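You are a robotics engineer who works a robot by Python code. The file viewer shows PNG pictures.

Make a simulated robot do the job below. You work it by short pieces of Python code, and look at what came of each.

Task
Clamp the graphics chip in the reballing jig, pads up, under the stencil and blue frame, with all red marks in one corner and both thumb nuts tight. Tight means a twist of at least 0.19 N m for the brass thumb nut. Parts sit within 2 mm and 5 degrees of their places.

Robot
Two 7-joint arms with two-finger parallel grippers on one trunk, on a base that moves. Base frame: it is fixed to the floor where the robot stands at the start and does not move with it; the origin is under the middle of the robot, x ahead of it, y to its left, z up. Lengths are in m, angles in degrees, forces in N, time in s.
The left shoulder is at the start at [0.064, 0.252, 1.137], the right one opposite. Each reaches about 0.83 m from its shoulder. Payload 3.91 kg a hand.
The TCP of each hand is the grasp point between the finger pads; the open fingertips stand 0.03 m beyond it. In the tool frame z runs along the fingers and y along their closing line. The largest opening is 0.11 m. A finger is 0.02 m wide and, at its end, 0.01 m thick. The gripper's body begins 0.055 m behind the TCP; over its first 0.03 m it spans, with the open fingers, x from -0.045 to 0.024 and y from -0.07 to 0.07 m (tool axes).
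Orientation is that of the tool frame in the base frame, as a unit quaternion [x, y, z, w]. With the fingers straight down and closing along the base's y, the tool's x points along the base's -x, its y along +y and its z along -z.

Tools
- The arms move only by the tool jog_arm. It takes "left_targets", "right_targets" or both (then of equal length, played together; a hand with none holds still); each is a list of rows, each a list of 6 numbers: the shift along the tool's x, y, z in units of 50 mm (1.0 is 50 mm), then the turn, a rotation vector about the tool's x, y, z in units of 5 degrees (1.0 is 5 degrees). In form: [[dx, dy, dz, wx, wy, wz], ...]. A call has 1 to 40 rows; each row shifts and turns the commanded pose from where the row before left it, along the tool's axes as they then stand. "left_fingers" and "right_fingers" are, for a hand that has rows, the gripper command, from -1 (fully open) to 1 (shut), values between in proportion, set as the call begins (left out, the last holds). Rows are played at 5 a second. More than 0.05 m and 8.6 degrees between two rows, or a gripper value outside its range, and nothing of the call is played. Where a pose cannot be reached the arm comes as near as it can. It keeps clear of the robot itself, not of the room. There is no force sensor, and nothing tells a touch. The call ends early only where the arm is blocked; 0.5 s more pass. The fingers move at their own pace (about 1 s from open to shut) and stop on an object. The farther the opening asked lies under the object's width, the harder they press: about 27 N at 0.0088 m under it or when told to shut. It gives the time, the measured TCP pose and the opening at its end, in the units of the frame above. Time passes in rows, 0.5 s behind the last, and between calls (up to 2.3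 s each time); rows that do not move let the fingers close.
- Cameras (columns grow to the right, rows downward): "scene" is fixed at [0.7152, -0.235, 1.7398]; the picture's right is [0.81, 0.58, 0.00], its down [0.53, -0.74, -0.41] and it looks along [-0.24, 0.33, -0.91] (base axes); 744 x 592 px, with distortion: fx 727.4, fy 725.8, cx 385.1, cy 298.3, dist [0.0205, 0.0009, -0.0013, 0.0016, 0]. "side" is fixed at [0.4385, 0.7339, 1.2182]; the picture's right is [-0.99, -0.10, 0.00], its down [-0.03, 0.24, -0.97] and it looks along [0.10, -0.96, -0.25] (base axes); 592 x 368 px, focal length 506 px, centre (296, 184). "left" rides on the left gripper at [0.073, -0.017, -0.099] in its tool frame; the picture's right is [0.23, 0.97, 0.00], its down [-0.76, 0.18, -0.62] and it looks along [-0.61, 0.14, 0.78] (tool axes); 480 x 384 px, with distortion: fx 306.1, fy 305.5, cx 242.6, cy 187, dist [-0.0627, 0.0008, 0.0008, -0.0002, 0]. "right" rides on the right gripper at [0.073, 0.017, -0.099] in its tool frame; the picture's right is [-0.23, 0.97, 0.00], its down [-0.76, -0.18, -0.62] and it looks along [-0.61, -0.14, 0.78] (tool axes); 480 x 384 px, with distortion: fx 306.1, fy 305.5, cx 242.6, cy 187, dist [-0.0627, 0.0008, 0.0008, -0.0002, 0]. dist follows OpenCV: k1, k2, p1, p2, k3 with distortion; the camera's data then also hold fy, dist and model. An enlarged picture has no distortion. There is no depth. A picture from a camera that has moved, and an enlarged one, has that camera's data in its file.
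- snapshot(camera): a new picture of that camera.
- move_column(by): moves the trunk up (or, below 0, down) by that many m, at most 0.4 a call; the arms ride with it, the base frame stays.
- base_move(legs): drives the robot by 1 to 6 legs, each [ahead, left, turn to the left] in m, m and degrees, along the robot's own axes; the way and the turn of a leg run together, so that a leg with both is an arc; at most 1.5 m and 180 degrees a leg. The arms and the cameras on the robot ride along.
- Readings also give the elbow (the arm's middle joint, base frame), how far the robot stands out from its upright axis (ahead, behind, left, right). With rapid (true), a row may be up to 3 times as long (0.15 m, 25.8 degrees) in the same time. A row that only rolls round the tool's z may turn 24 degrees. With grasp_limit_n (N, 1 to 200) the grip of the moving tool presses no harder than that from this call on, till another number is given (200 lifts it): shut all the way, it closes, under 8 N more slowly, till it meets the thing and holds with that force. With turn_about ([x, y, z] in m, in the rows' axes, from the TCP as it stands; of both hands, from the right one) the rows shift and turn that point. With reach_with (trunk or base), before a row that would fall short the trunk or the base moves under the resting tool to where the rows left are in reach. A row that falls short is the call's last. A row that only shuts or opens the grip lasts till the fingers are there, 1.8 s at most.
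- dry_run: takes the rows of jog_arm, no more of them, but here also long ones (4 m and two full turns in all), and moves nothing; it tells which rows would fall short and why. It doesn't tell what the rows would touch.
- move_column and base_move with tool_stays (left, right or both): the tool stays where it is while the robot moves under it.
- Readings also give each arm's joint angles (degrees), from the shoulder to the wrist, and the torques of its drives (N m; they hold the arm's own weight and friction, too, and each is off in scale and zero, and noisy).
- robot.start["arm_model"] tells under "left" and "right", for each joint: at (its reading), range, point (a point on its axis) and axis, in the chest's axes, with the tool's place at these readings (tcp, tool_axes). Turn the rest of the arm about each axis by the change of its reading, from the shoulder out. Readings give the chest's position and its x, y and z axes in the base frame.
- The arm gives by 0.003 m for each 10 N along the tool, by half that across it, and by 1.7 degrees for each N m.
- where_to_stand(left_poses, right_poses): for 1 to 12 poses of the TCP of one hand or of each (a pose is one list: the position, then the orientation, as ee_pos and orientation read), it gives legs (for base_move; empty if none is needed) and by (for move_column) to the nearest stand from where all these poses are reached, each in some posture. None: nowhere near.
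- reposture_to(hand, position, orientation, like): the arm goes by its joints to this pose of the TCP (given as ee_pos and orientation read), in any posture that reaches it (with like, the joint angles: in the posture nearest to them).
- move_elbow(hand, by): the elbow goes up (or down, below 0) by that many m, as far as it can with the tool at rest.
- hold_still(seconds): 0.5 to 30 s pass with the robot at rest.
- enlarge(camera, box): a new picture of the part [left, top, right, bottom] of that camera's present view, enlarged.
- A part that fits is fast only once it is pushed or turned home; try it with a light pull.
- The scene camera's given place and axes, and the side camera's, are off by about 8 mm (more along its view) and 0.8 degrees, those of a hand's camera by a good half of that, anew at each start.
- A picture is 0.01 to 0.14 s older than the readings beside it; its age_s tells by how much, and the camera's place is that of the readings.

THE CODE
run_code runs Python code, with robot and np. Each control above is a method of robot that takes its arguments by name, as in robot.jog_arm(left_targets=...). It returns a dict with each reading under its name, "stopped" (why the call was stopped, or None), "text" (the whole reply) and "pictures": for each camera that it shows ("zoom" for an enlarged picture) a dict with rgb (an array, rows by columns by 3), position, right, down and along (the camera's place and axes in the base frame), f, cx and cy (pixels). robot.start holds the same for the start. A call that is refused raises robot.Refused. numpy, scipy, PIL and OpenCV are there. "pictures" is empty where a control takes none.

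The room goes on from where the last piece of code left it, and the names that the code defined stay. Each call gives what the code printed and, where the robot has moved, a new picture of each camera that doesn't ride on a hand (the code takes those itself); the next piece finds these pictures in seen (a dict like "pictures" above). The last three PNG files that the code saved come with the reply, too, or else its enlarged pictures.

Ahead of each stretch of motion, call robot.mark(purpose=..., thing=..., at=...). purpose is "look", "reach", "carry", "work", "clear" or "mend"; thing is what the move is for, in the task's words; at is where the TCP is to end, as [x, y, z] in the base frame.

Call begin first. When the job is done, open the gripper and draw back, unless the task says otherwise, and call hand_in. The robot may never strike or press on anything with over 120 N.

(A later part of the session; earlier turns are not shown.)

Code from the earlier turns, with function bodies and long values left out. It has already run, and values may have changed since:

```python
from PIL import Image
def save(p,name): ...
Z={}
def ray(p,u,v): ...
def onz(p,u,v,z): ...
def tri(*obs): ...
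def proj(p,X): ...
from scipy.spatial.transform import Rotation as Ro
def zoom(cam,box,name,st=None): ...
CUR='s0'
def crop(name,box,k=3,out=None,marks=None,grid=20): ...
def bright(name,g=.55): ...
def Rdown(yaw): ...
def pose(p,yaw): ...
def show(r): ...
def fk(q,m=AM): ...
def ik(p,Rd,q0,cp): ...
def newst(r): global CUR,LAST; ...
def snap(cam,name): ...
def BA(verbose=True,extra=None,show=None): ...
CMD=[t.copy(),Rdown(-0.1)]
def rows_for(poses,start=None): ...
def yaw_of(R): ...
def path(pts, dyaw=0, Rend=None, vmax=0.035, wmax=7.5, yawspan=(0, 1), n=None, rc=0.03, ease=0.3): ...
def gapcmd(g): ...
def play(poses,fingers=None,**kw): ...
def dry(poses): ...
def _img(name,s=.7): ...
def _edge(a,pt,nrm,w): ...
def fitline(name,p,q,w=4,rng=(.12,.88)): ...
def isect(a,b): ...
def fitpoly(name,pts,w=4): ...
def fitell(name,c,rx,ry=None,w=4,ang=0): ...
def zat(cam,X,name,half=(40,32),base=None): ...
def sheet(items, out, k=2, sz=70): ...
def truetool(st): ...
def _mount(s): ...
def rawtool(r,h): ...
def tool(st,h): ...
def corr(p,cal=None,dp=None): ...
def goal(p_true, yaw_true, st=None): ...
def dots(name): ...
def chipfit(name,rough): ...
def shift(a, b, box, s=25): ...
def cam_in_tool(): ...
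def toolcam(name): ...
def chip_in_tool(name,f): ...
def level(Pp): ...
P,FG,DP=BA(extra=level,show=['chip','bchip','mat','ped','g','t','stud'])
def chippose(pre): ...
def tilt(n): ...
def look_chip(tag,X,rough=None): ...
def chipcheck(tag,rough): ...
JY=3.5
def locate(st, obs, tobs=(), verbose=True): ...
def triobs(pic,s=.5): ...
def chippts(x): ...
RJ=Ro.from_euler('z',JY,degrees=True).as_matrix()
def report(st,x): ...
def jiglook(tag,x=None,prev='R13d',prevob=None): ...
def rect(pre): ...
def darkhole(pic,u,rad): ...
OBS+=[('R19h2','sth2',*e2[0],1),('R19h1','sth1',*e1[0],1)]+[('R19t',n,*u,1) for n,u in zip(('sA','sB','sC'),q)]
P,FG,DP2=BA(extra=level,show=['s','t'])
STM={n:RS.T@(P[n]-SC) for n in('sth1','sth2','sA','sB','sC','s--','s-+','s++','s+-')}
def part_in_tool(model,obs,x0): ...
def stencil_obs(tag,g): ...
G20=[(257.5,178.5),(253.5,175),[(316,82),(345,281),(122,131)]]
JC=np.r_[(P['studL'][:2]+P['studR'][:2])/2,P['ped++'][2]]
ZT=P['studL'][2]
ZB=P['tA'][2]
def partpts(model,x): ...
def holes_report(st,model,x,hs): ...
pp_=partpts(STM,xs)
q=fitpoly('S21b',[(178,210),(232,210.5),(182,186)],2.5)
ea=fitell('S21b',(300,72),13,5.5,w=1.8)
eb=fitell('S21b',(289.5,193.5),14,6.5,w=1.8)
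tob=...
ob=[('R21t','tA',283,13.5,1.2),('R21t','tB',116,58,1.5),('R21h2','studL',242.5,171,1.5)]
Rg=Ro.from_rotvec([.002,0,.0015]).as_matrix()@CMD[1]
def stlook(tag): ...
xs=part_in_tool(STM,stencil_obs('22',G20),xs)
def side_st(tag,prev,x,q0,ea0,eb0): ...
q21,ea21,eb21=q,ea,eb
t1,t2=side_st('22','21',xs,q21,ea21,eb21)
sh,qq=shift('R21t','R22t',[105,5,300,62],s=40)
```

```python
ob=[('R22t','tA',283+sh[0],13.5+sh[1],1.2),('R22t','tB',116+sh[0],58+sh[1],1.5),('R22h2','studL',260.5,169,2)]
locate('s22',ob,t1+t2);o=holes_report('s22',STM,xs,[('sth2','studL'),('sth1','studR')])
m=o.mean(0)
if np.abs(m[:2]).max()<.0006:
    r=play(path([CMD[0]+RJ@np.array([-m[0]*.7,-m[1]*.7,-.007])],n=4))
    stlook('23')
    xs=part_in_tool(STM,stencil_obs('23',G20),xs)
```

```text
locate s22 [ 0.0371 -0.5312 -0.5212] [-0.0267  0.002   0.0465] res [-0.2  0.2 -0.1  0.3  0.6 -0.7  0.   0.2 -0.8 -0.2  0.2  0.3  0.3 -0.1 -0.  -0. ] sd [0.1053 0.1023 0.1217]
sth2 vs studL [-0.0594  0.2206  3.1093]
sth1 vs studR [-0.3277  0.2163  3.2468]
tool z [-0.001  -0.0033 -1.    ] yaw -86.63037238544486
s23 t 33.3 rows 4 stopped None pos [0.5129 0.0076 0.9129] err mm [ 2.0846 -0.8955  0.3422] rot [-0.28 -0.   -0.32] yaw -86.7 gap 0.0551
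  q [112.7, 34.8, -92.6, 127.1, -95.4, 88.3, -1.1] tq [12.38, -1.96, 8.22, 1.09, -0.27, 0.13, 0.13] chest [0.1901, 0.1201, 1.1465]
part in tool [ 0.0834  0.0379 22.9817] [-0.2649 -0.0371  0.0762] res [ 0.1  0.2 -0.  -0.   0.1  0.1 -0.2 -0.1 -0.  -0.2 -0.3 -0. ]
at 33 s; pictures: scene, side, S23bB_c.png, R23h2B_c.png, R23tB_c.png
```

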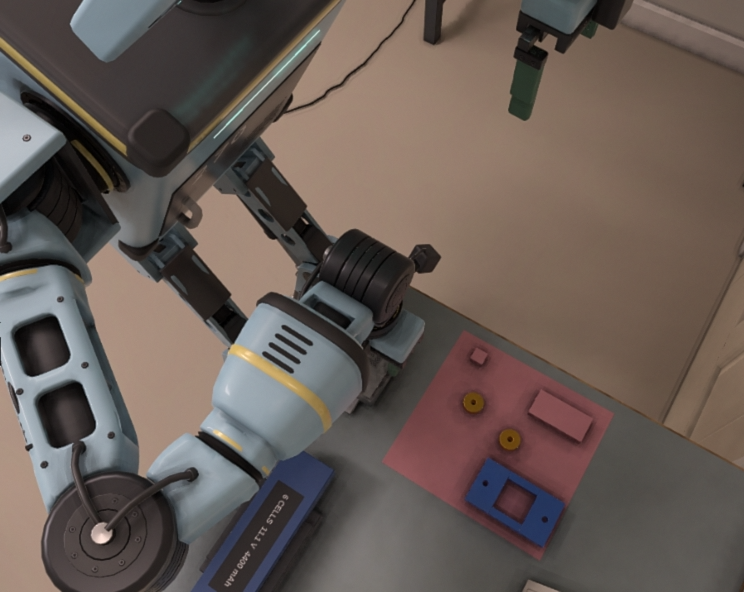

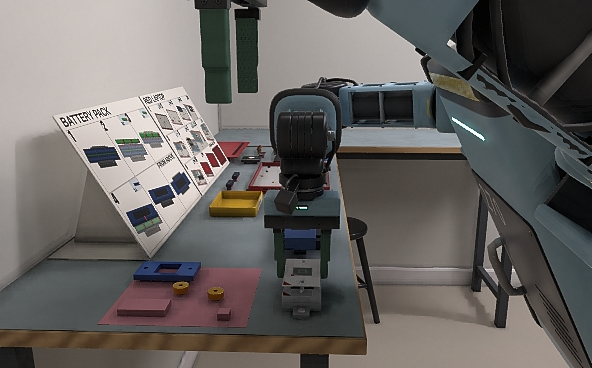

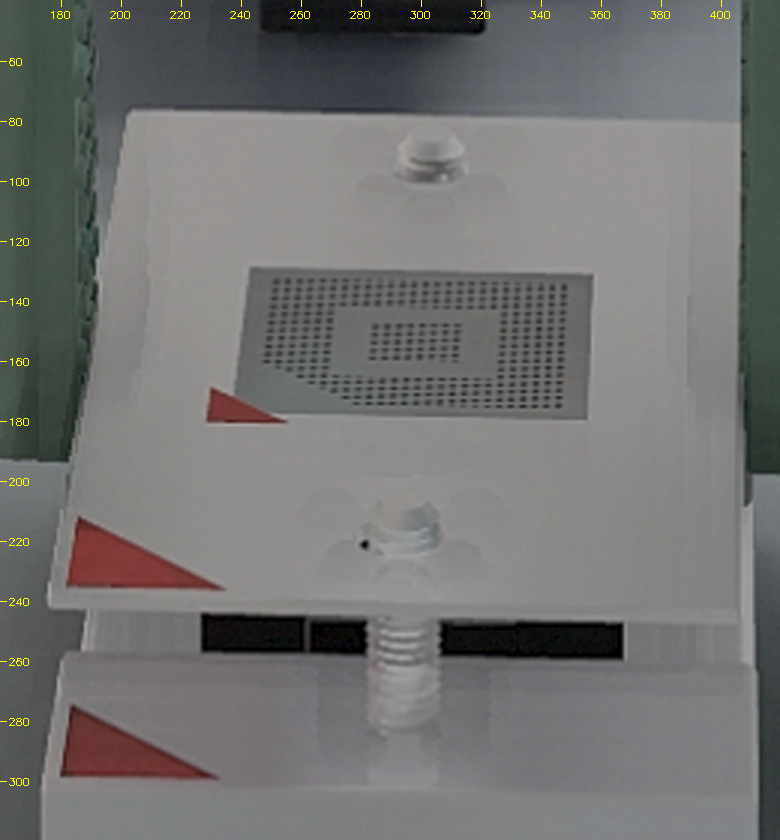

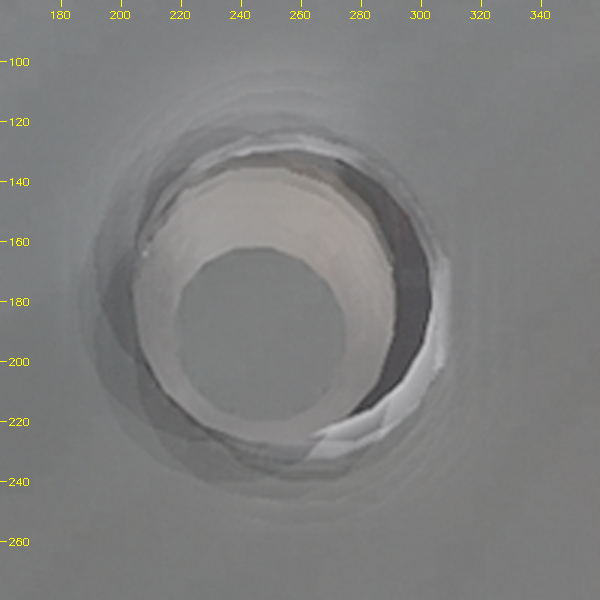

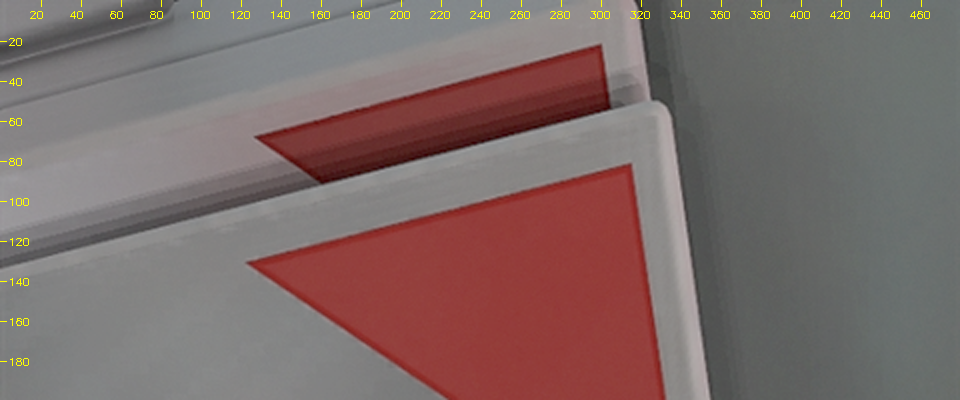

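```python
r=play(path([CMD[0]+RJ@np.array([-.0002,0,-.0154])],n=5))
stlook('24')
```

```text
s24 t 34.6 rows 5 stopped None pos [0.5111 0.0094 0.8983] err mm [0.4842 0.9167 1.1422] rot [-0.36  0.07 -0.24] yaw -86.6 gap 0.0552
  q [111.1, 34.5, -93.8, 126.7, -97.8, 87.4, -1.1] tq [11.48, -2.53, 7.62, 1.85, 0.29, -0.07, 0.2] chest [0.1901, 0.1199, 1.1466]
at 35 s; pictures: scene, side, S24bB_c.png, R24h2B_c.png, R24tB_c.png
```

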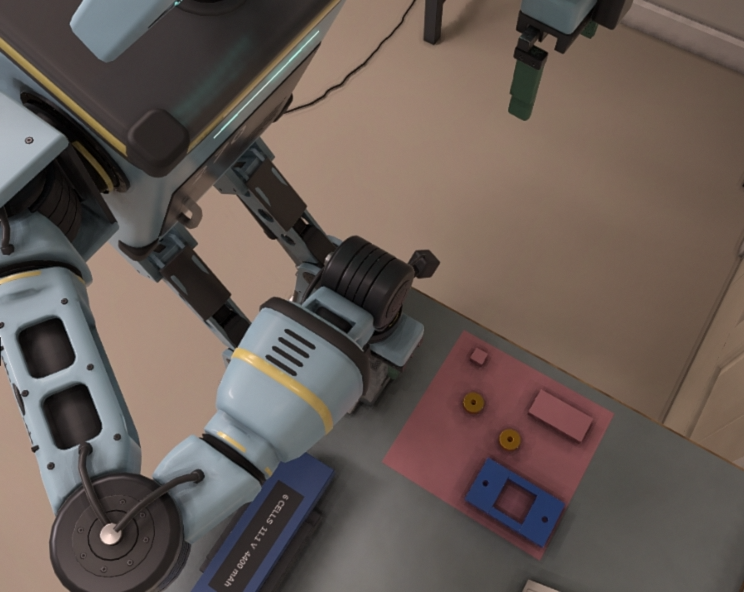

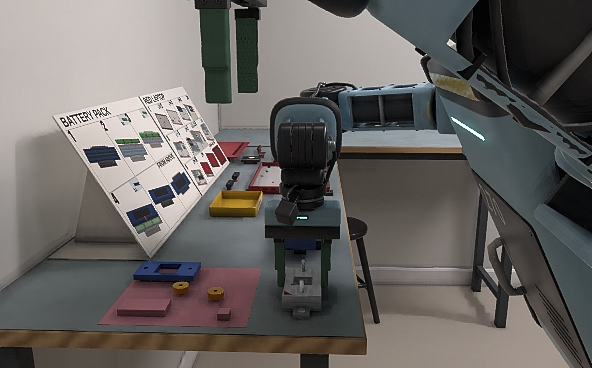

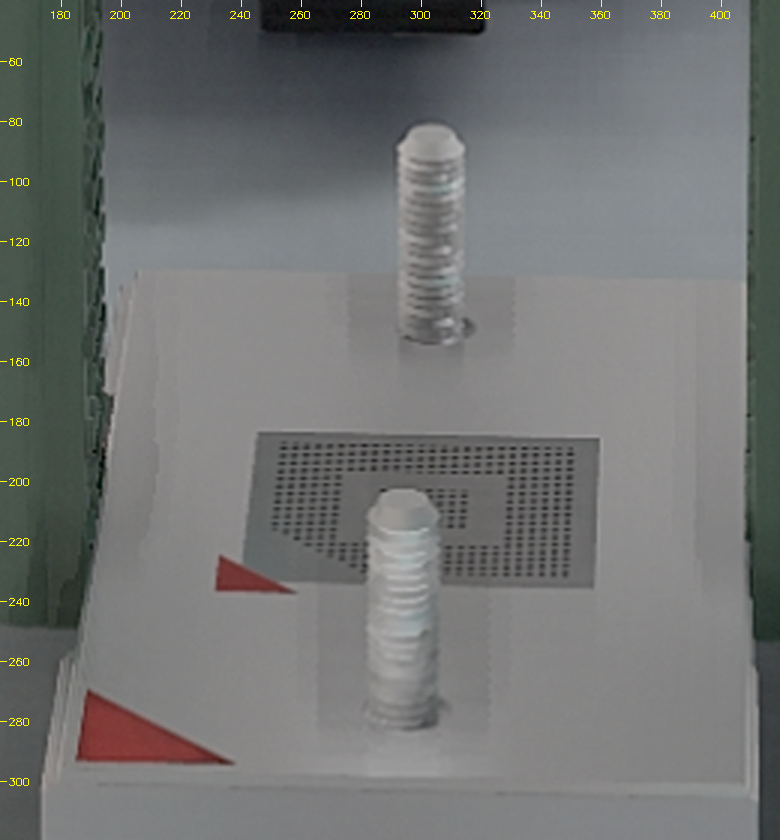

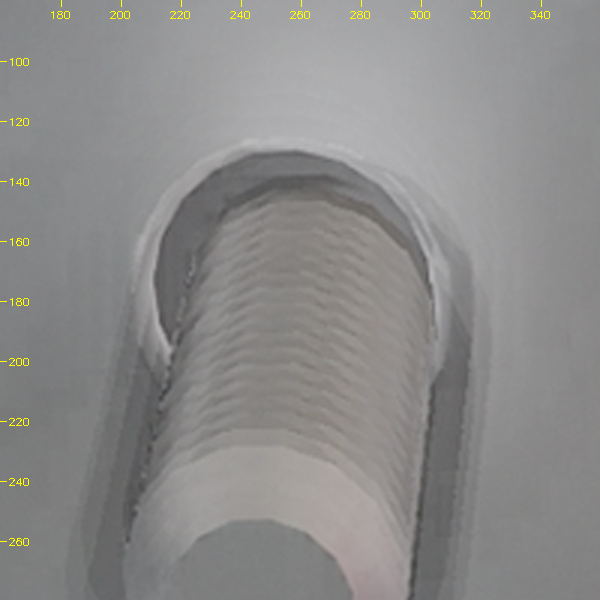

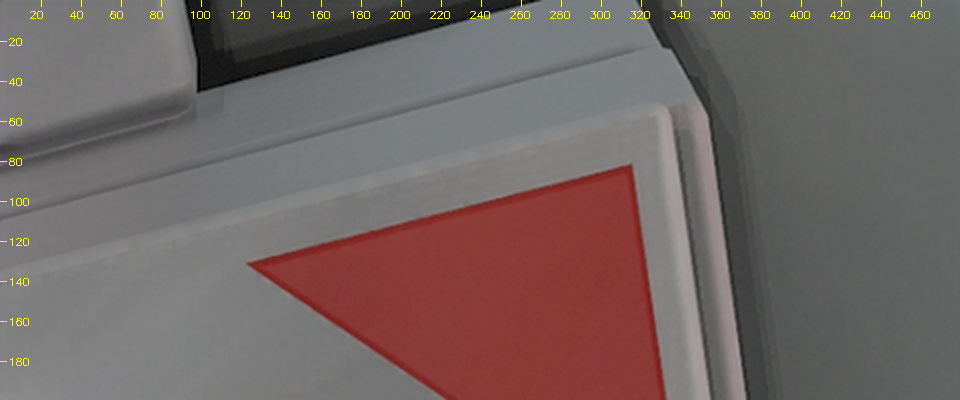

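```python
robot.mark(purpose="clear",thing="stencil",at=[0.512,0.009,0.95])
r=play([(CMD[0],CMD[1])],gapcmd(.072))
FC=(P['frh1']+P['frh2'])/2;print(FC)
pg=np.array([FC[0]-.0005,FC[1]+.001,FC[2]-.006+.03])
pp=path([[CMD[0][0],CMD[0][1],.965],[pg[0],pg[1],.95],pg],Rend=Rdown(3.5),yawspan=(.14,.88),vmax=.035,wmax=8.3,rc=.03)
d=robot.dry_run(right_targets=rows_for(pp));print(len(pp),d['text'])
if 'every row is in reach' in d['text'] and r['right_finger_gap']>.066:
    robot.mark(purpose="reach",thing="blue frame",at=[float(a) for a in pg])
    r=play(pp)
    snap('right','R26');zat('side',FC+[0,0,.005],'S26a',half=(49,30.5),base='sd0');zoom('scene',[311,311,435,409],'C26')
```

```text
s25 t 35.1 rows 1 stopped None pos [0.5111 0.0081 0.8967] err mm [ 0.4842 -0.3833 -0.4578] rot [ 0.05 -0.16 -0.24] yaw -86.6 gap 0.0723
  q [110.9, 34.7, -93.9, 127.1, -98.4, 87.1, -0.9] tq [12.56, -1.02, 8.43, 1.94, -0.26, 0.1, 0.21] chest [0.1901, 0.12, 1.1465]
[ 0.745  -0.037   0.8651]
19 every row is in reach
s26 t 39.2 rows 19 stopped None pos [ 0.7447 -0.0365  0.8914] err mm [ 0.2133 -0.5121  2.3461] rot [ 0.23  0.01 -0.18] yaw 3.3 gap 0.0723
  q [110.8, 24.5, -90.3, 72.7, -94.1, 85.8, -135.2] tq [18.32, -1.9, 8.6, 1.25, -0.2, 0.1, 0.17] chest [0.19, 0.1199, 1.1469]
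at 39 s; pictures: scene, side, R26.png, S26a.png, C26.png
```

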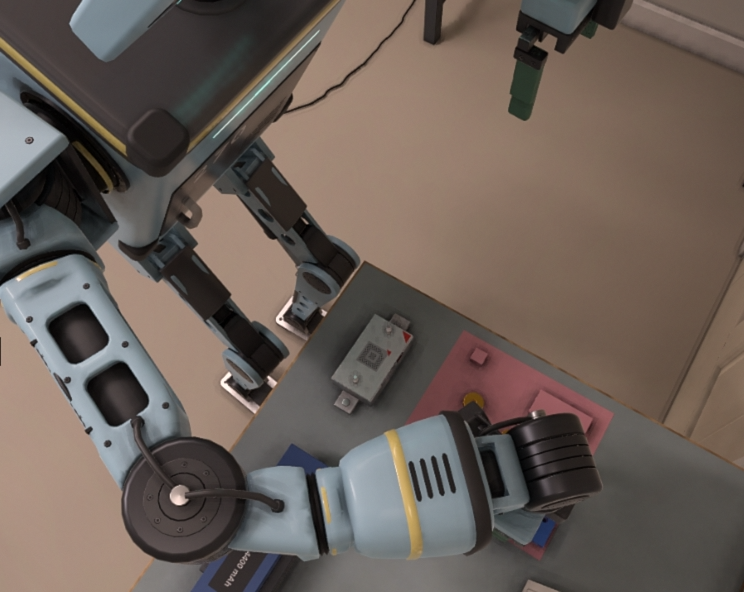

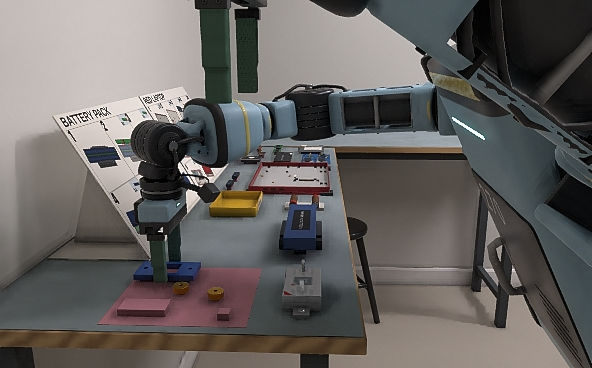

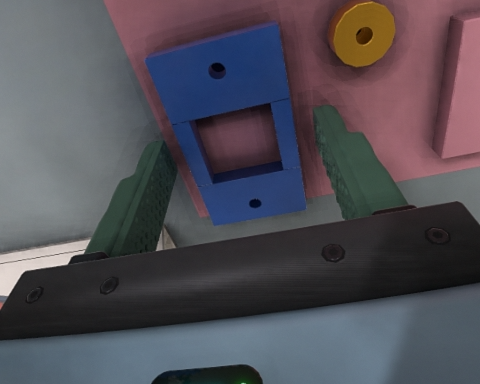

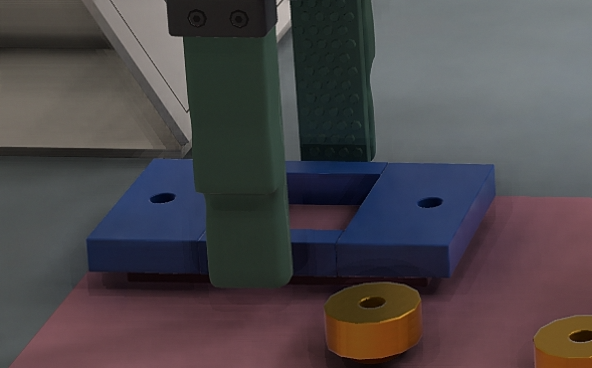

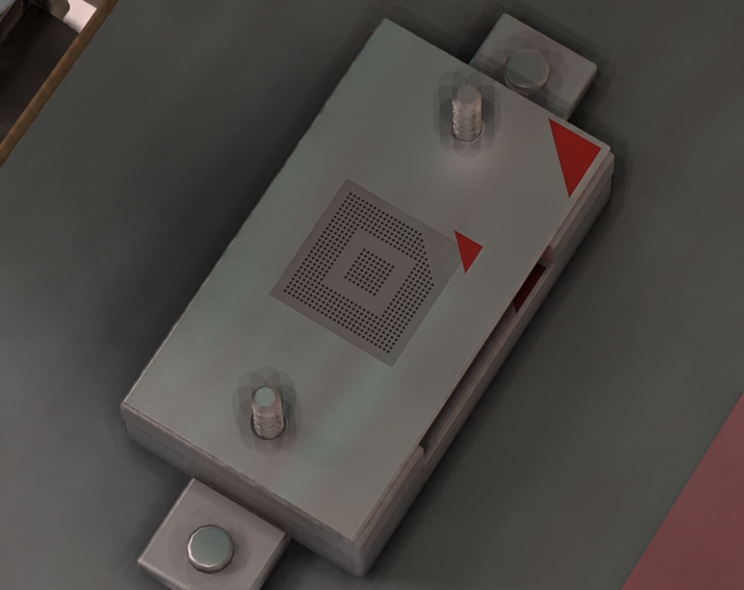

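```python
zoom('right',[176,42,256,106],'R26h1');zoom('right',[214,172,294,236],'R26h2');zoom('right',[315,0,405,72],'R26n');zoom('right',[135,10,315,154],'R26d')
bright('R26h1',.6);bright('R26h2',.6);bright('R26d',.6)
Image.fromarray(np.hstack([Z['R26h1B']['rgb'],Z['R26h2B']['rgb']])).save('hh.png');crop('R26dB',[0,0,480,384],2);crop('R26n',[0,0,480,384],2)
```

```text
at 39 s; pictures: hh.png, R26dB_c.png, R26n_c.png
```

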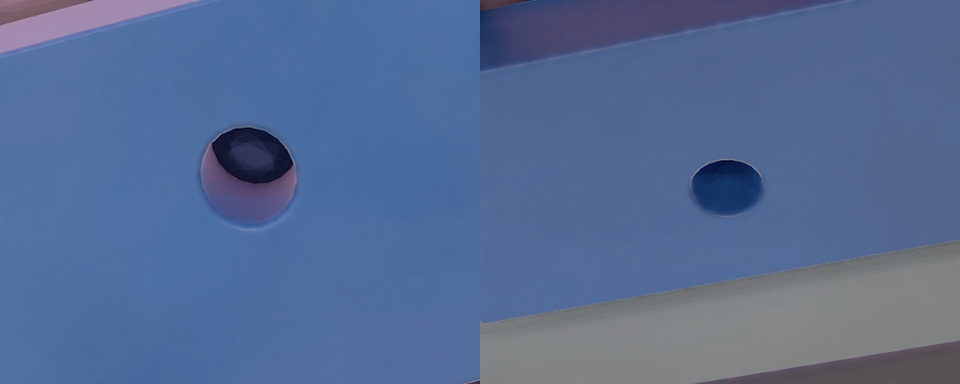

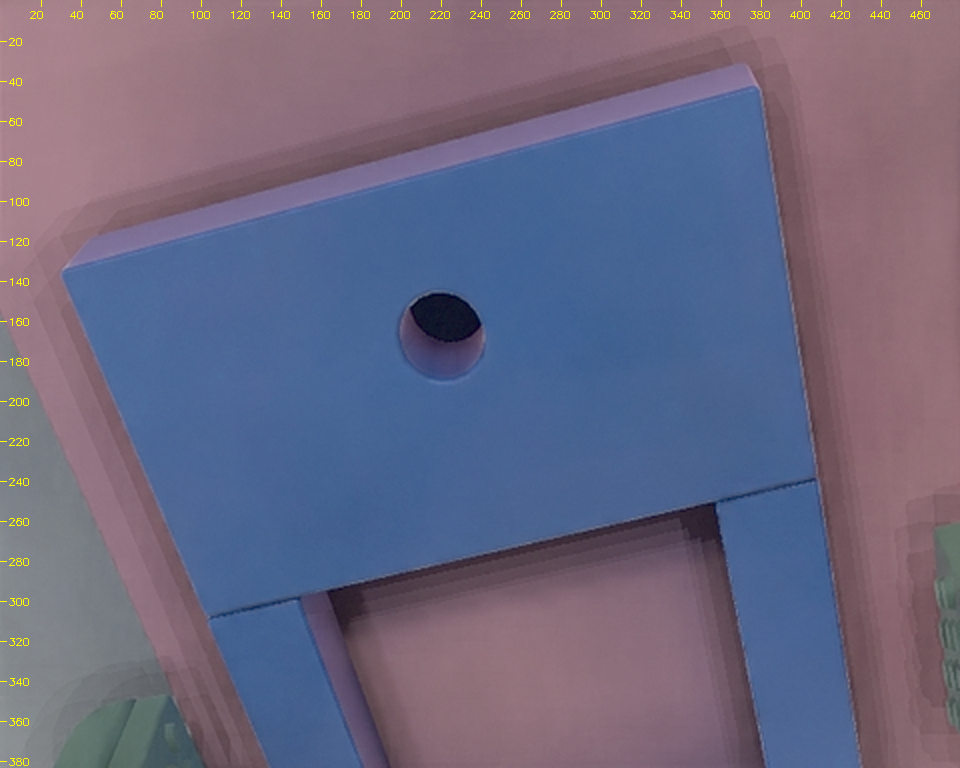

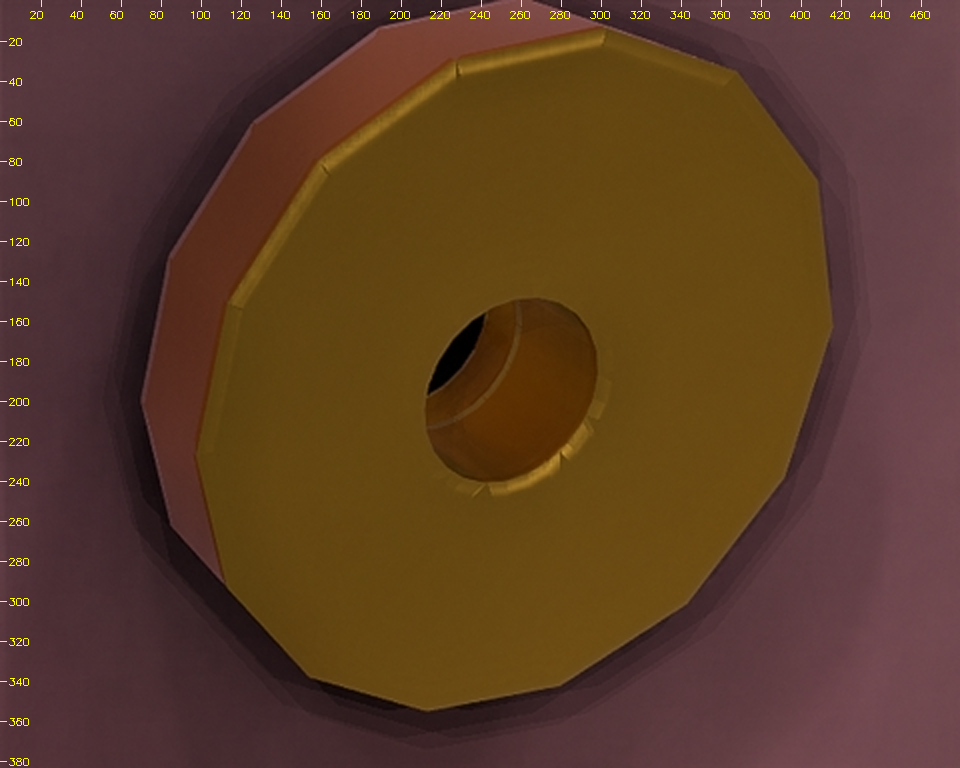

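```python
e1=fitell('R26h1',(249,177),49,51,w=2.5);e2=fitell('R26h2',(247,187.5),36,27.5,w=2.5);en=fitell('R26n',(255,194),39,49,ang=37,w=3);print(e1,e2,en)
OBS=[o for o in OBS if not(o[0] in('sfr','R1b') and o[1] in('f-+','f+-','f--'))]
OBS+=[('R26h1','frh1',*e1[0],1),('R26h2','frh2',*e2[0],1),('R26n','nut2',*en[0],1.5),('R26d','f-+',379.5,42,1),('R26d','f--',31,135.5,1)]
OBS+=[('S26a','f++',87,239,1),('S26a','f-+',448,245,1),('S26a','f--',495,165,1),('S26a','f+-',153,159,1.5)]
P,FG,DP2=BA(extra=level,show=['f','nut','stud']);DP.update(DP2)
FC=(P['frh1']+P['frh2'])/2;t,R,g=truetool('s26');print('frame in tool',R.T@(FC-t)*1e3,yaw_of(R),R[:,2])
RF=Ro.from_euler('z',3.52,degrees=True).as_matrix()
FRM={n:RF.T@(P[n]-FC) for n in('frh1','frh2','f--','f-+','f++','f+-')}
sc_=corr(Z['S26a']);o,d=ray(sc_,448,277);print('frame bottom z',(o+d*(P['f-+'][1]-o[1])/d[1])[2])
```

```text
(array([247.9741, 177.3123]), 47.07483673095703, 50.928466796875, 158.5894012451172) (array([246.6249, 187.2799]), 27.71007537841797, 36.05804443359375, 87.78833770751953) (array([255.2034, 194.6163]), 38.24349594116211, 50.06040573120117, 37.62771224975586)
scene [ 0.0257 -4.7579 22.2193] [ 0.2395 -0.5062  0.3693] sd [1.7822 1.6015 1.163 ]
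side [-5.8322  3.4183  5.638 ] [-0.0586 -0.125   0.0898] sd [1.3675 1.3714 1.0547]
left [-2.7119 -0.2984 10.2964] [ 0.3589 -0.227  -0.0569] sd [1.7646 1.9244 1.3842]
right [ 0.7483  1.0383 -5.2621] [-0.0727  0.0243  0.2129] sd [0.2435 0.4009 0.4837]
finger [0.0097 0.0007 0.03  ]
('s0', 'left') [0.26   0.4418 0.1086] [-0.0171  0.0187  0.0063]
('s0', 'right') [ 0.1352 -0.4566  0.1288] [ 0.0103 -0.0632 -0.0124]
('s1', 'right') [-0.1699  0.048   0.109 ] [ 0.0049  0.0037 -0.0239]
('s19', 'right') [-0.4177  0.3171 -0.1643] [0.0076 0.0105 0.0355]
('s2', 'right') [-0.0931  0.0701 -0.3541] [ 0.0044 -0.0248 -0.0419]
('s26', 'right') [-0.0128 -0.3185 -0.0999] [-0.0017  0.0192 -0.0354]
('s3', 'right') [-0.0402 -0.0942 -0.5733] [-0.0043  0.0011 -0.0052]
('s4', 'right') [0.4478 0.2804 0.6906] [-0.0141 -0.0099  0.0102]
('s7', 'right') [-0.1114 -0.3312  0.2169] [0.0292 0.0481 0.0454]
f++ [ 0.7929 -0.0063  0.865 ] [0.3315 0.3366 0.6049]
f+- [ 0.7961 -0.0616  0.865 ] [0.3792 0.3768 0.607 ]
f-+ [ 0.6935 -0.0122  0.865 ] [0.2552 0.2604 0.6028]
f-- [ 0.6969 -0.0678  0.865 ] [0.2748 0.2992 0.6043]
frh1 [ 0.7071 -0.0393  0.8651] [0.2514 0.2457 0.6031]
frh2 [ 0.7829 -0.0346  0.865 ] [0.3216 0.2963 0.6045]
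nut1 [0.6438 0.035  0.8639] [0.2618 0.2518 0.6267]
nut2 [0.7033 0.0215 0.8639] [0.2783 0.2563 0.6224]
studL [0.5096 0.0467 0.8933] [0.2592 0.2955 0.6128]
studR [ 0.5142 -0.029   0.8933] [0.2603 0.295  0.6258]
cost 57.12665904207181 211
frame in tool [-0.3906 -0.755  25.4501] 3.337674262844347 [-0.0023  0.0033 -1.    ]
frame bottom z 0.8557213444631723
at 39 s; pictures: none, as the robot has not moved
```

```python
d=FC-t;d[2]=-.002
r=play([(CMD[0]+d,CMD[1])],1.0,grasp_limit_n=22)
def frlook(tag):
    zoom('right',[176,42,256,106],'R%sh1'%tag);zoom('right',[214,172,294,236],'R%sh2'%tag);zoom('right',[135,10,315,154],'R%sd'%tag)
    for k in('h1','h2','d'): bright('R%s%s'%(tag,k),.6)
    Image.fromarray(np.hstack([Z['R%sh1B'%tag]['rgb'],Z['R%sh2B'%tag]['rgb']])).save('hh.png');crop('R%sdB'%tag,[0,0,480,384],2)
frlook('27')
for k,b in(('h1',[185,115,310,240]),('h2',[200,150,295,225]),('d',[20,110,70,160]),('d',[350,20,400,70])): print(shift('R26'+k,'R27'+k,b,s=30))
```

```text
s27 t 40.0 rows 1 stopped None pos [ 0.7452 -0.0371  0.8886] err mm [ 0.3371 -0.4648  1.5461] rot [ 0.23  0.01 -0.18] yaw 3.3 gap 0.0557
  q [110.6, 24.5, -90.3, 72.5, -94.3, 85.6, -135.4] tq [18.27, -1.49, 8.55, 1.25, -0.14, 0.17, 0.21] chest [0.19, 0.12, 1.1469]
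(array([ 6.8282, -3.212 ]), np.float32(0.98545825))
(array([7.5997, 8.0568]), np.float32(0.9898281))
(array([-0.373 , -1.9948]), np.float32(0.9897073))
(array([ 6.2491, -3.6449]), np.float32(0.98292375))
at 40 s; pictures: scene, side, R27d.png, hh.png, R27dB_c.png
```

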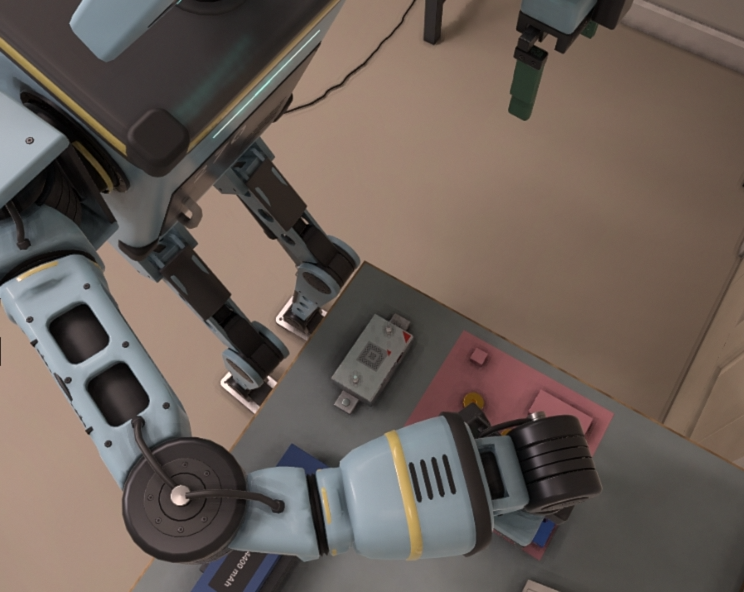

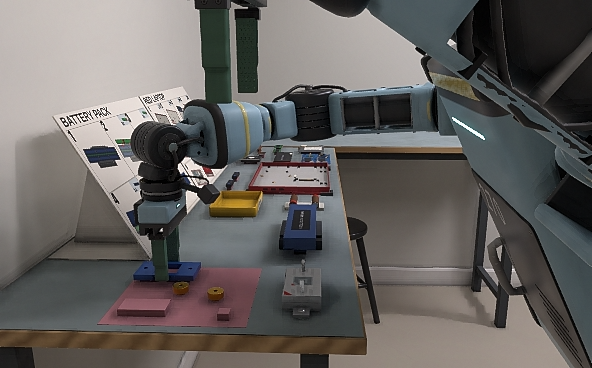

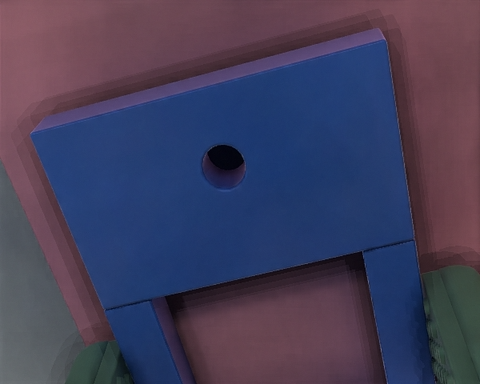

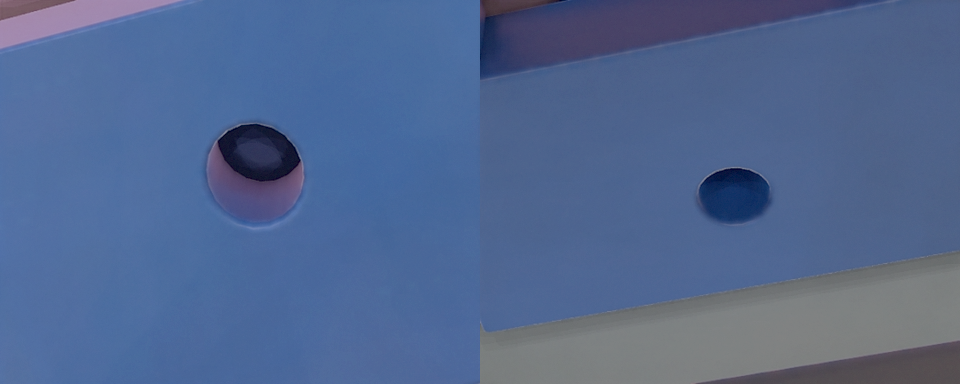

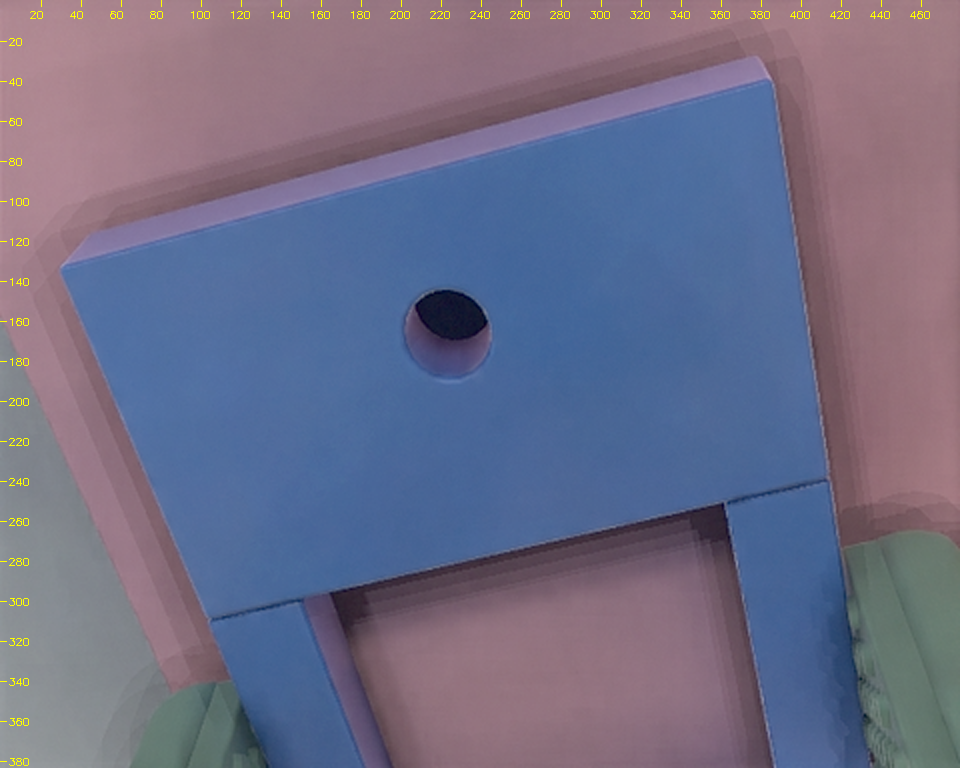

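```python
def frame_obs(tag):
    o=[]
    for k,n,u,b in(('h1','frh1',e1[0],[185,115,310,240]),('h2','frh2',e2[0],[200,150,295,225]),('d','f--',(31,135.5),[20,110,70,160]),('d','f-+',(379.5,42),[350,20,400,70])):
        sh,q=shift('R26'+k,'R'+tag+k,b,s=30);o.append(('R'+tag+k,n,*(np.array(u)+sh),1 if q>.8 else 4))
    return o
xf=part_in_tool(FRM,frame_obs('27'),[0,0,.023,0,0,0])
Rg=Rdown(JY-90+np.degrees(xf[5])+.15);pg=np.array([JC[0]-.001,JC[1],ZT+.0093+.0035])-Rg@xf[:3];print(pg)
robot.mark(purpose="carry",thing="blue frame",at=[0.512,0.009,float(ZB+.0012+.0093+xf[2])])
pp=path([[CMD[0][0],CMD[0][1],.953],[pg[0],pg[1],.953],pg],Rend=Rg,yawspan=(.12,.85),vmax=.028,wmax=7.5,rc=.03)
r=play(pp)
snap('right','R28');zoom('side',[253,240,351,301],'S28b');bright('S28b',.6);crop('S28bB',[160,30,420,340],3)
frlook('28')
```

```text
part in tool [ 0.2622  0.051  23.4536] [ 0.0511 -0.2423 -0.1755] res [ 0.3 -0.2  0.2 -0.  -0.6 -0.3 -0.4  0.7  0.1 -0.2]
[0.5109 0.0086 0.9295]
s28 t 44.5 rows 21 stopped None pos [0.511  0.0074 0.9303] err mm [ 0.1164 -1.1707  0.7865] rot [ 0.   -0.16 -0.07] yaw -86.6 gap 0.0554
  q [114.0, 34.9, -90.9, 127.7, -93.3, 89.5, -0.8] tq [13.04, -1.13, 8.65, 1.37, -0.2, 0.1, 0.14] chest [0.1887, 0.1189, 1.147]
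at 45 s; pictures: scene, side, R28d.png, hh.png, R28dB_c.png
```

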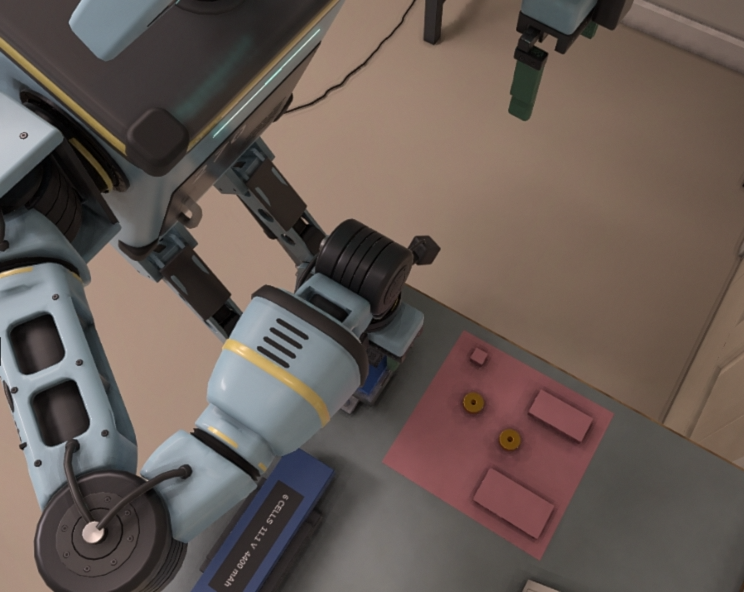

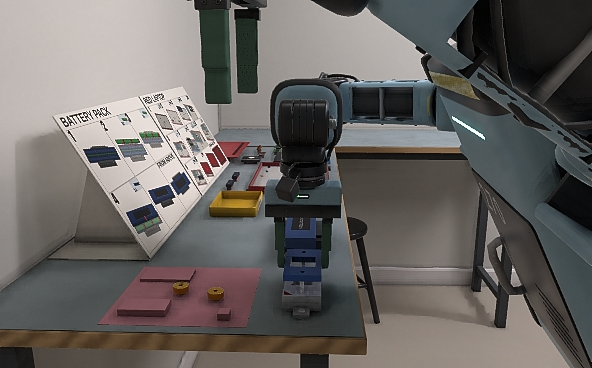

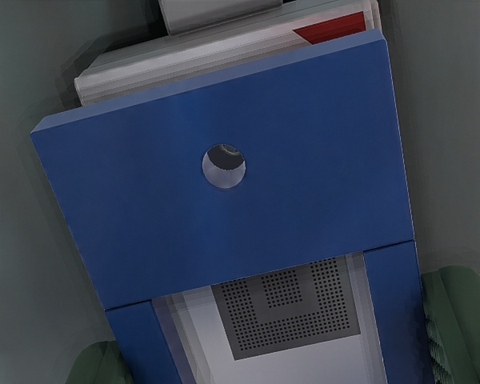

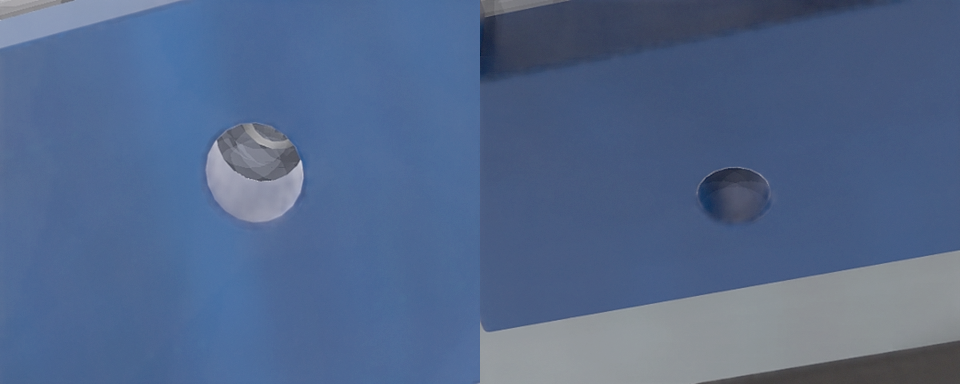

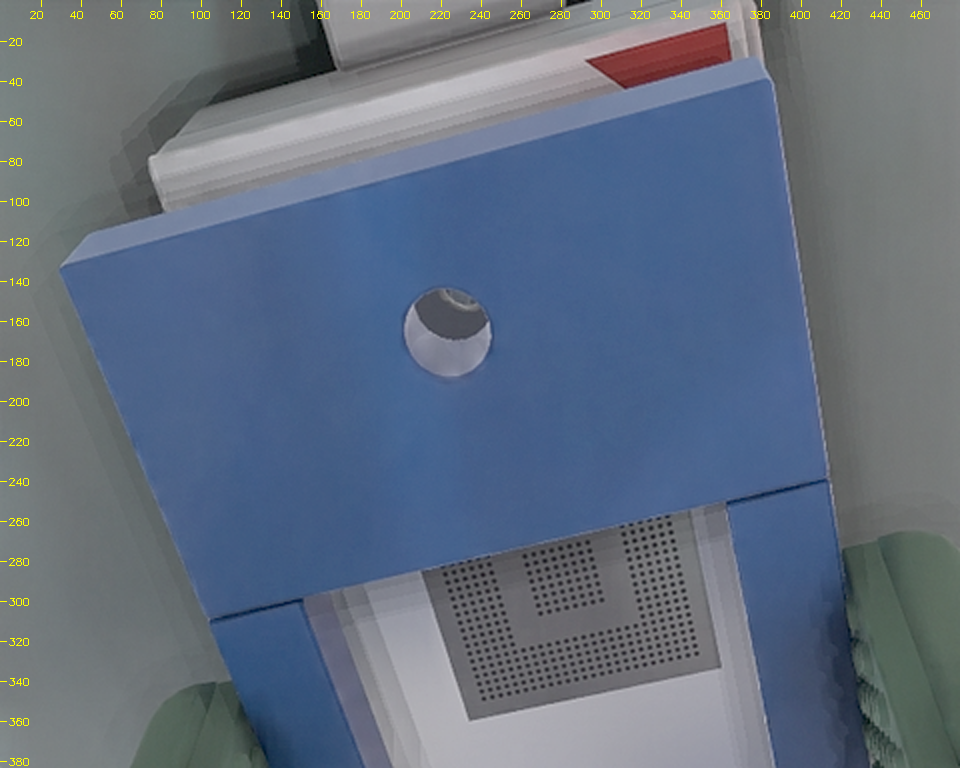

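```python
ZS=ZB+.0012;c26=corr(Z['C26'])
q=fitpoly('C26',[(601,148),(548,118),(569,198)],3);print(q)
for n,u in zip(('pA','pB','pC'),q): P[n]=onz(c26,*u,ZS)
q=fitpoly('C26',[(347,178),(469,250),(391,367),(270,295)],3);print(q)
for n,u in zip(('q-+','q++','q+-','q--'),q): P[n]=onz(c26,*u,ZS)
for n in('pA','pB','pC','q-+','q++','q+-','q--'): print(n,RJ.T@(P[n]-JC)*1e3)
print({n:(STM[n]*1e3).round(2) for n in('sA','sB','sC')})
for n,c in(('studL',(466,95.5)),('studR',(265,396.5))):
    e=fitell('C26',c,10,9.5,w=2);print(n,e,RJ.T@(onz(c26,*e[0],ZT)-P[n])*1e3)
xf=part_in_tool(FRM,frame_obs('28'),xf)
crop('S28bB',[160,30,420,340],3);crop('R28h1B',[180,100,330,250],5)
```

```text
[[600.9695 147.8488]
 [547.8777 117.5198]
 [568.6198 197.5291]]
[[346.359  177.7677]
 [469.1252 249.3402]
 [391.4297 367.2785]
 [268.0849 294.015 ]]
pA [26.0752 49.0097  3.5941]
pB [13.1443 49.0153  3.5941]
pC [26.0613 36.0472  3.5941]
q-+ [-15.4702  15.5911   3.5941]
q++ [14.5173 15.5554  3.5941]
q+- [ 14.4613 -14.427    3.5941]
q-- [-15.4801 -14.3693   3.5941]
{'sA': array([-48.43,  26.41,   0.03]), 'sB': array([-35.45,  26.4 ,   0.05]), 'sC': array([-48.44,  13.4 ,   0.04])}
studL (array([466.6202,  94.0408]), 9.297264099121094, 10.379178047180176, 49.38475036621094) [ 0.0174  0.2452 -0.0201]
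studR (array([264.6389, 396.4823]), 9.347922325134277, 9.972241401672363, 84.82695007324219) [-0.0165  0.016  -0.0133]
part in tool [ 0.8818  0.2728 23.1928] [ 0.2923 -0.8552  0.1264] res [-0.5  1.6  0.  -0.1  0.3 -1.6  0.6 -1.   0.3 -0.9]
at 45 s; pictures: S28bB_c.png, R28h1B_c.png
```

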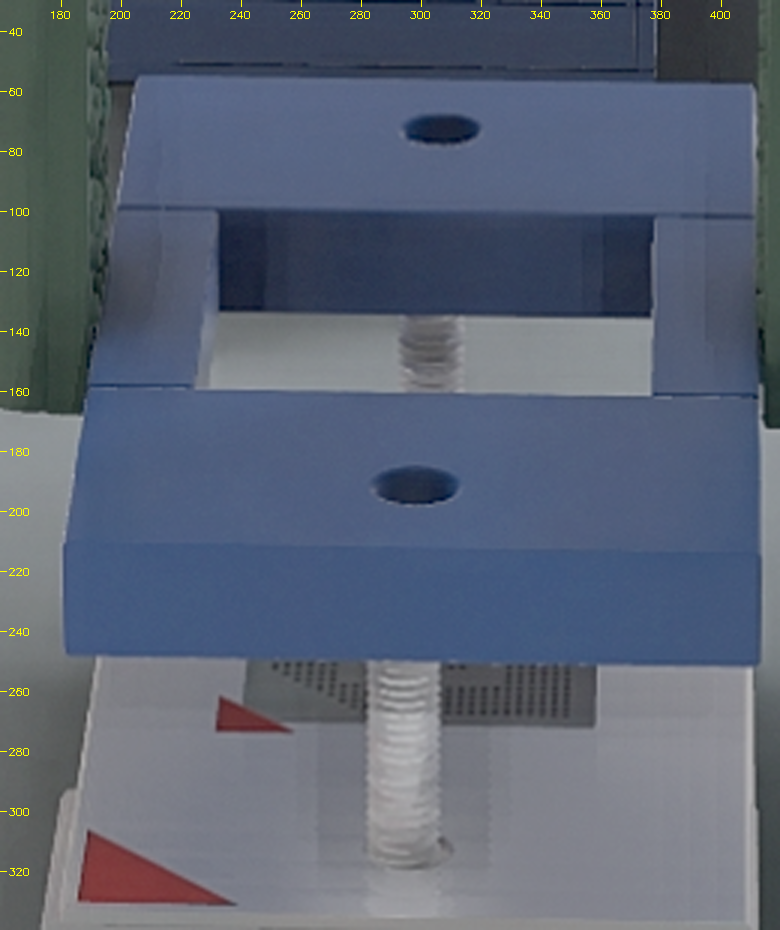

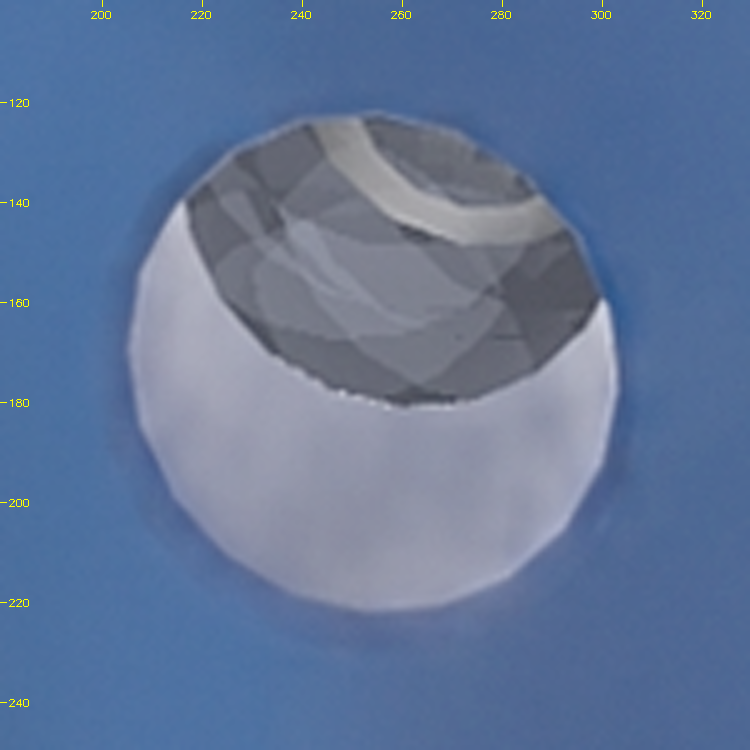

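```python
xf=part_in_tool(FRM,frame_obs('27'),xf);pp_=partpts(FRM,xf)
ea=fitell('S28b',(307,72.5),13,5,w=1.8);eb=fitell('S28b',(298,191),14.5,6.5,w=1.8);print(ea,eb)
tob=[('S28b',pp_['frh2'],*ea[0],.7),('S28b',pp_['frh1'],*eb[0],.7),('S28b',pp_['f-+'],181,210.5,1),('S28b',pp_['f--'],412,213.5,1)]
ob=[('R28d','pA',363,10.5,.7),('R28d','pB',291,29.5,.9),('R28d','q--',234,359,.7),('R28d','q+-',360,332.5,.7),('R28h1','studL',277,113,4)]
locate('s28',ob,tob);o=holes_report('s28',FRM,xf,[('frh1','studL'),('frh2','studR')])
```

```text
part in tool [ 0.2622  0.051  23.4536] [ 0.0511 -0.2423 -0.1755] res [ 0.3 -0.2  0.2 -0.  -0.6 -0.3 -0.4  0.7  0.1 -0.2]
(array([306.7849,  72.6807]), 5.080399513244629, 12.813519477844238, 89.44587707519531) (array([298.1805, 191.3996]), 6.283891677856445, 14.159490585327148, 90.69356536865234)
locate s28 [ 0.0483 -0.3138  0.5784] [0.0646 0.038  0.0305] res [-0.7 -0.2  0.8 -0.1  0.2 -0.1  0.2  0.1 -0.3  0.3 -0.3 -0.3 -0.2 -0.1 -0.6 -0.3  1.1  1. ] sd [0.1109 0.1327 0.1294]
frh1 vs studL [-0.8729 -0.04   13.3075]
frh2 vs studR [-0.6254 -0.1234 13.609 ]
tool z [ 0.0028  0.0003 -1.    ] yaw -86.5284125509822
at 45 s; pictures: none, as the robot has not moved
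```

```python
r=play(path([CMD[0]+RJ@np.array([.00075,0.0001,-.0036])],n=2))
def frloc(tag):
    zoom('side',[253,240,351,301],'S%sb'%tag);bright('S%sb'%tag,.6);frlook(tag);pic='S%sb'%tag
    sh,q=shift('S28b',pic,[270,180,330,204],s=110);sh2,q2=shift('S28b',pic,[280,62,335,84],s=110);print('side',sh,q,sh2,q2)
    tob=[(pic,pp_['frh2'],*(ea[0]+sh2),.7),(pic,pp_['frh1'],*(eb[0]+sh),.7)] if min(q,q2)>.85 else []
    ob=[];pic='R%sd'%tag
    for n,u,b in(('pA',(363,10.5),[345,2,372,24]),('pB',(291,29.5),[283,20,320,38]),('q--',(234,359),[222,335,260,370]),('q+-',(360,332.5),[335,312,366,345])):
        s_,q=shift('R28d',pic,b,s=25);print(n,s_,q)
        if q>.85: ob.append((pic,n,*(np.array(u)+s_),.8))
    locate(CUR,ob,tob);o=holes_report(CUR,FRM,xf,[('frh1','studL'),('frh2','studR')])
    crop('S%sbB'%tag,[160,30,420,340],3);crop('R%sh1B'%tag,[180,100,330,250],4);return o
o=frloc('29')
```

```text
s29 t 45.1 rows 2 stopped None pos [0.512  0.0087 0.9266] err mm [ 0.3739 -0.0163  0.6865] rot [ 0.   -0.16 -0.07] yaw -86.6 gap 0.0554
  q [113.7, 34.7, -91.1, 127.3, -93.8, 89.4, -1.0] tq [12.86, -2.22, 8.53, 1.22, -0.26, 0.06, 0.15] chest [0.1886, 0.119, 1.147]
side [-5.9967 12.3286] 0.9649975 [-5.5464 11.0788] 0.98634833
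pA [-6.0577  8.8062] 0.9473583
pB [-7.2185  8.9101] 0.939504
q-- [-5.8815 10.0935] 0.99291855
q+- [-4.9152 10.0931] 0.97396344
locate s29 [ 0.1752 -0.6993 -0.1146] [ 0.0026 -0.0353  0.0124] res [-0.9 -0.1  1.   0.   0.1 -0.1  0.3  0.  -0.2 -0.1 -0.3  0.2] sd [0.1236 0.1377 0.1456]
frh1 vs studL [ 0.5804  0.5837 10.2773]
frh2 vs studR [ 0.8094  0.5006 10.6401]
tool z [ 0.0033 -0.0005 -1.    ] yaw -86.54211209508638
at 45 s; pictures: scene, side, R29dB_c.png, S29bB_c.png, R29h1B_c.png
```

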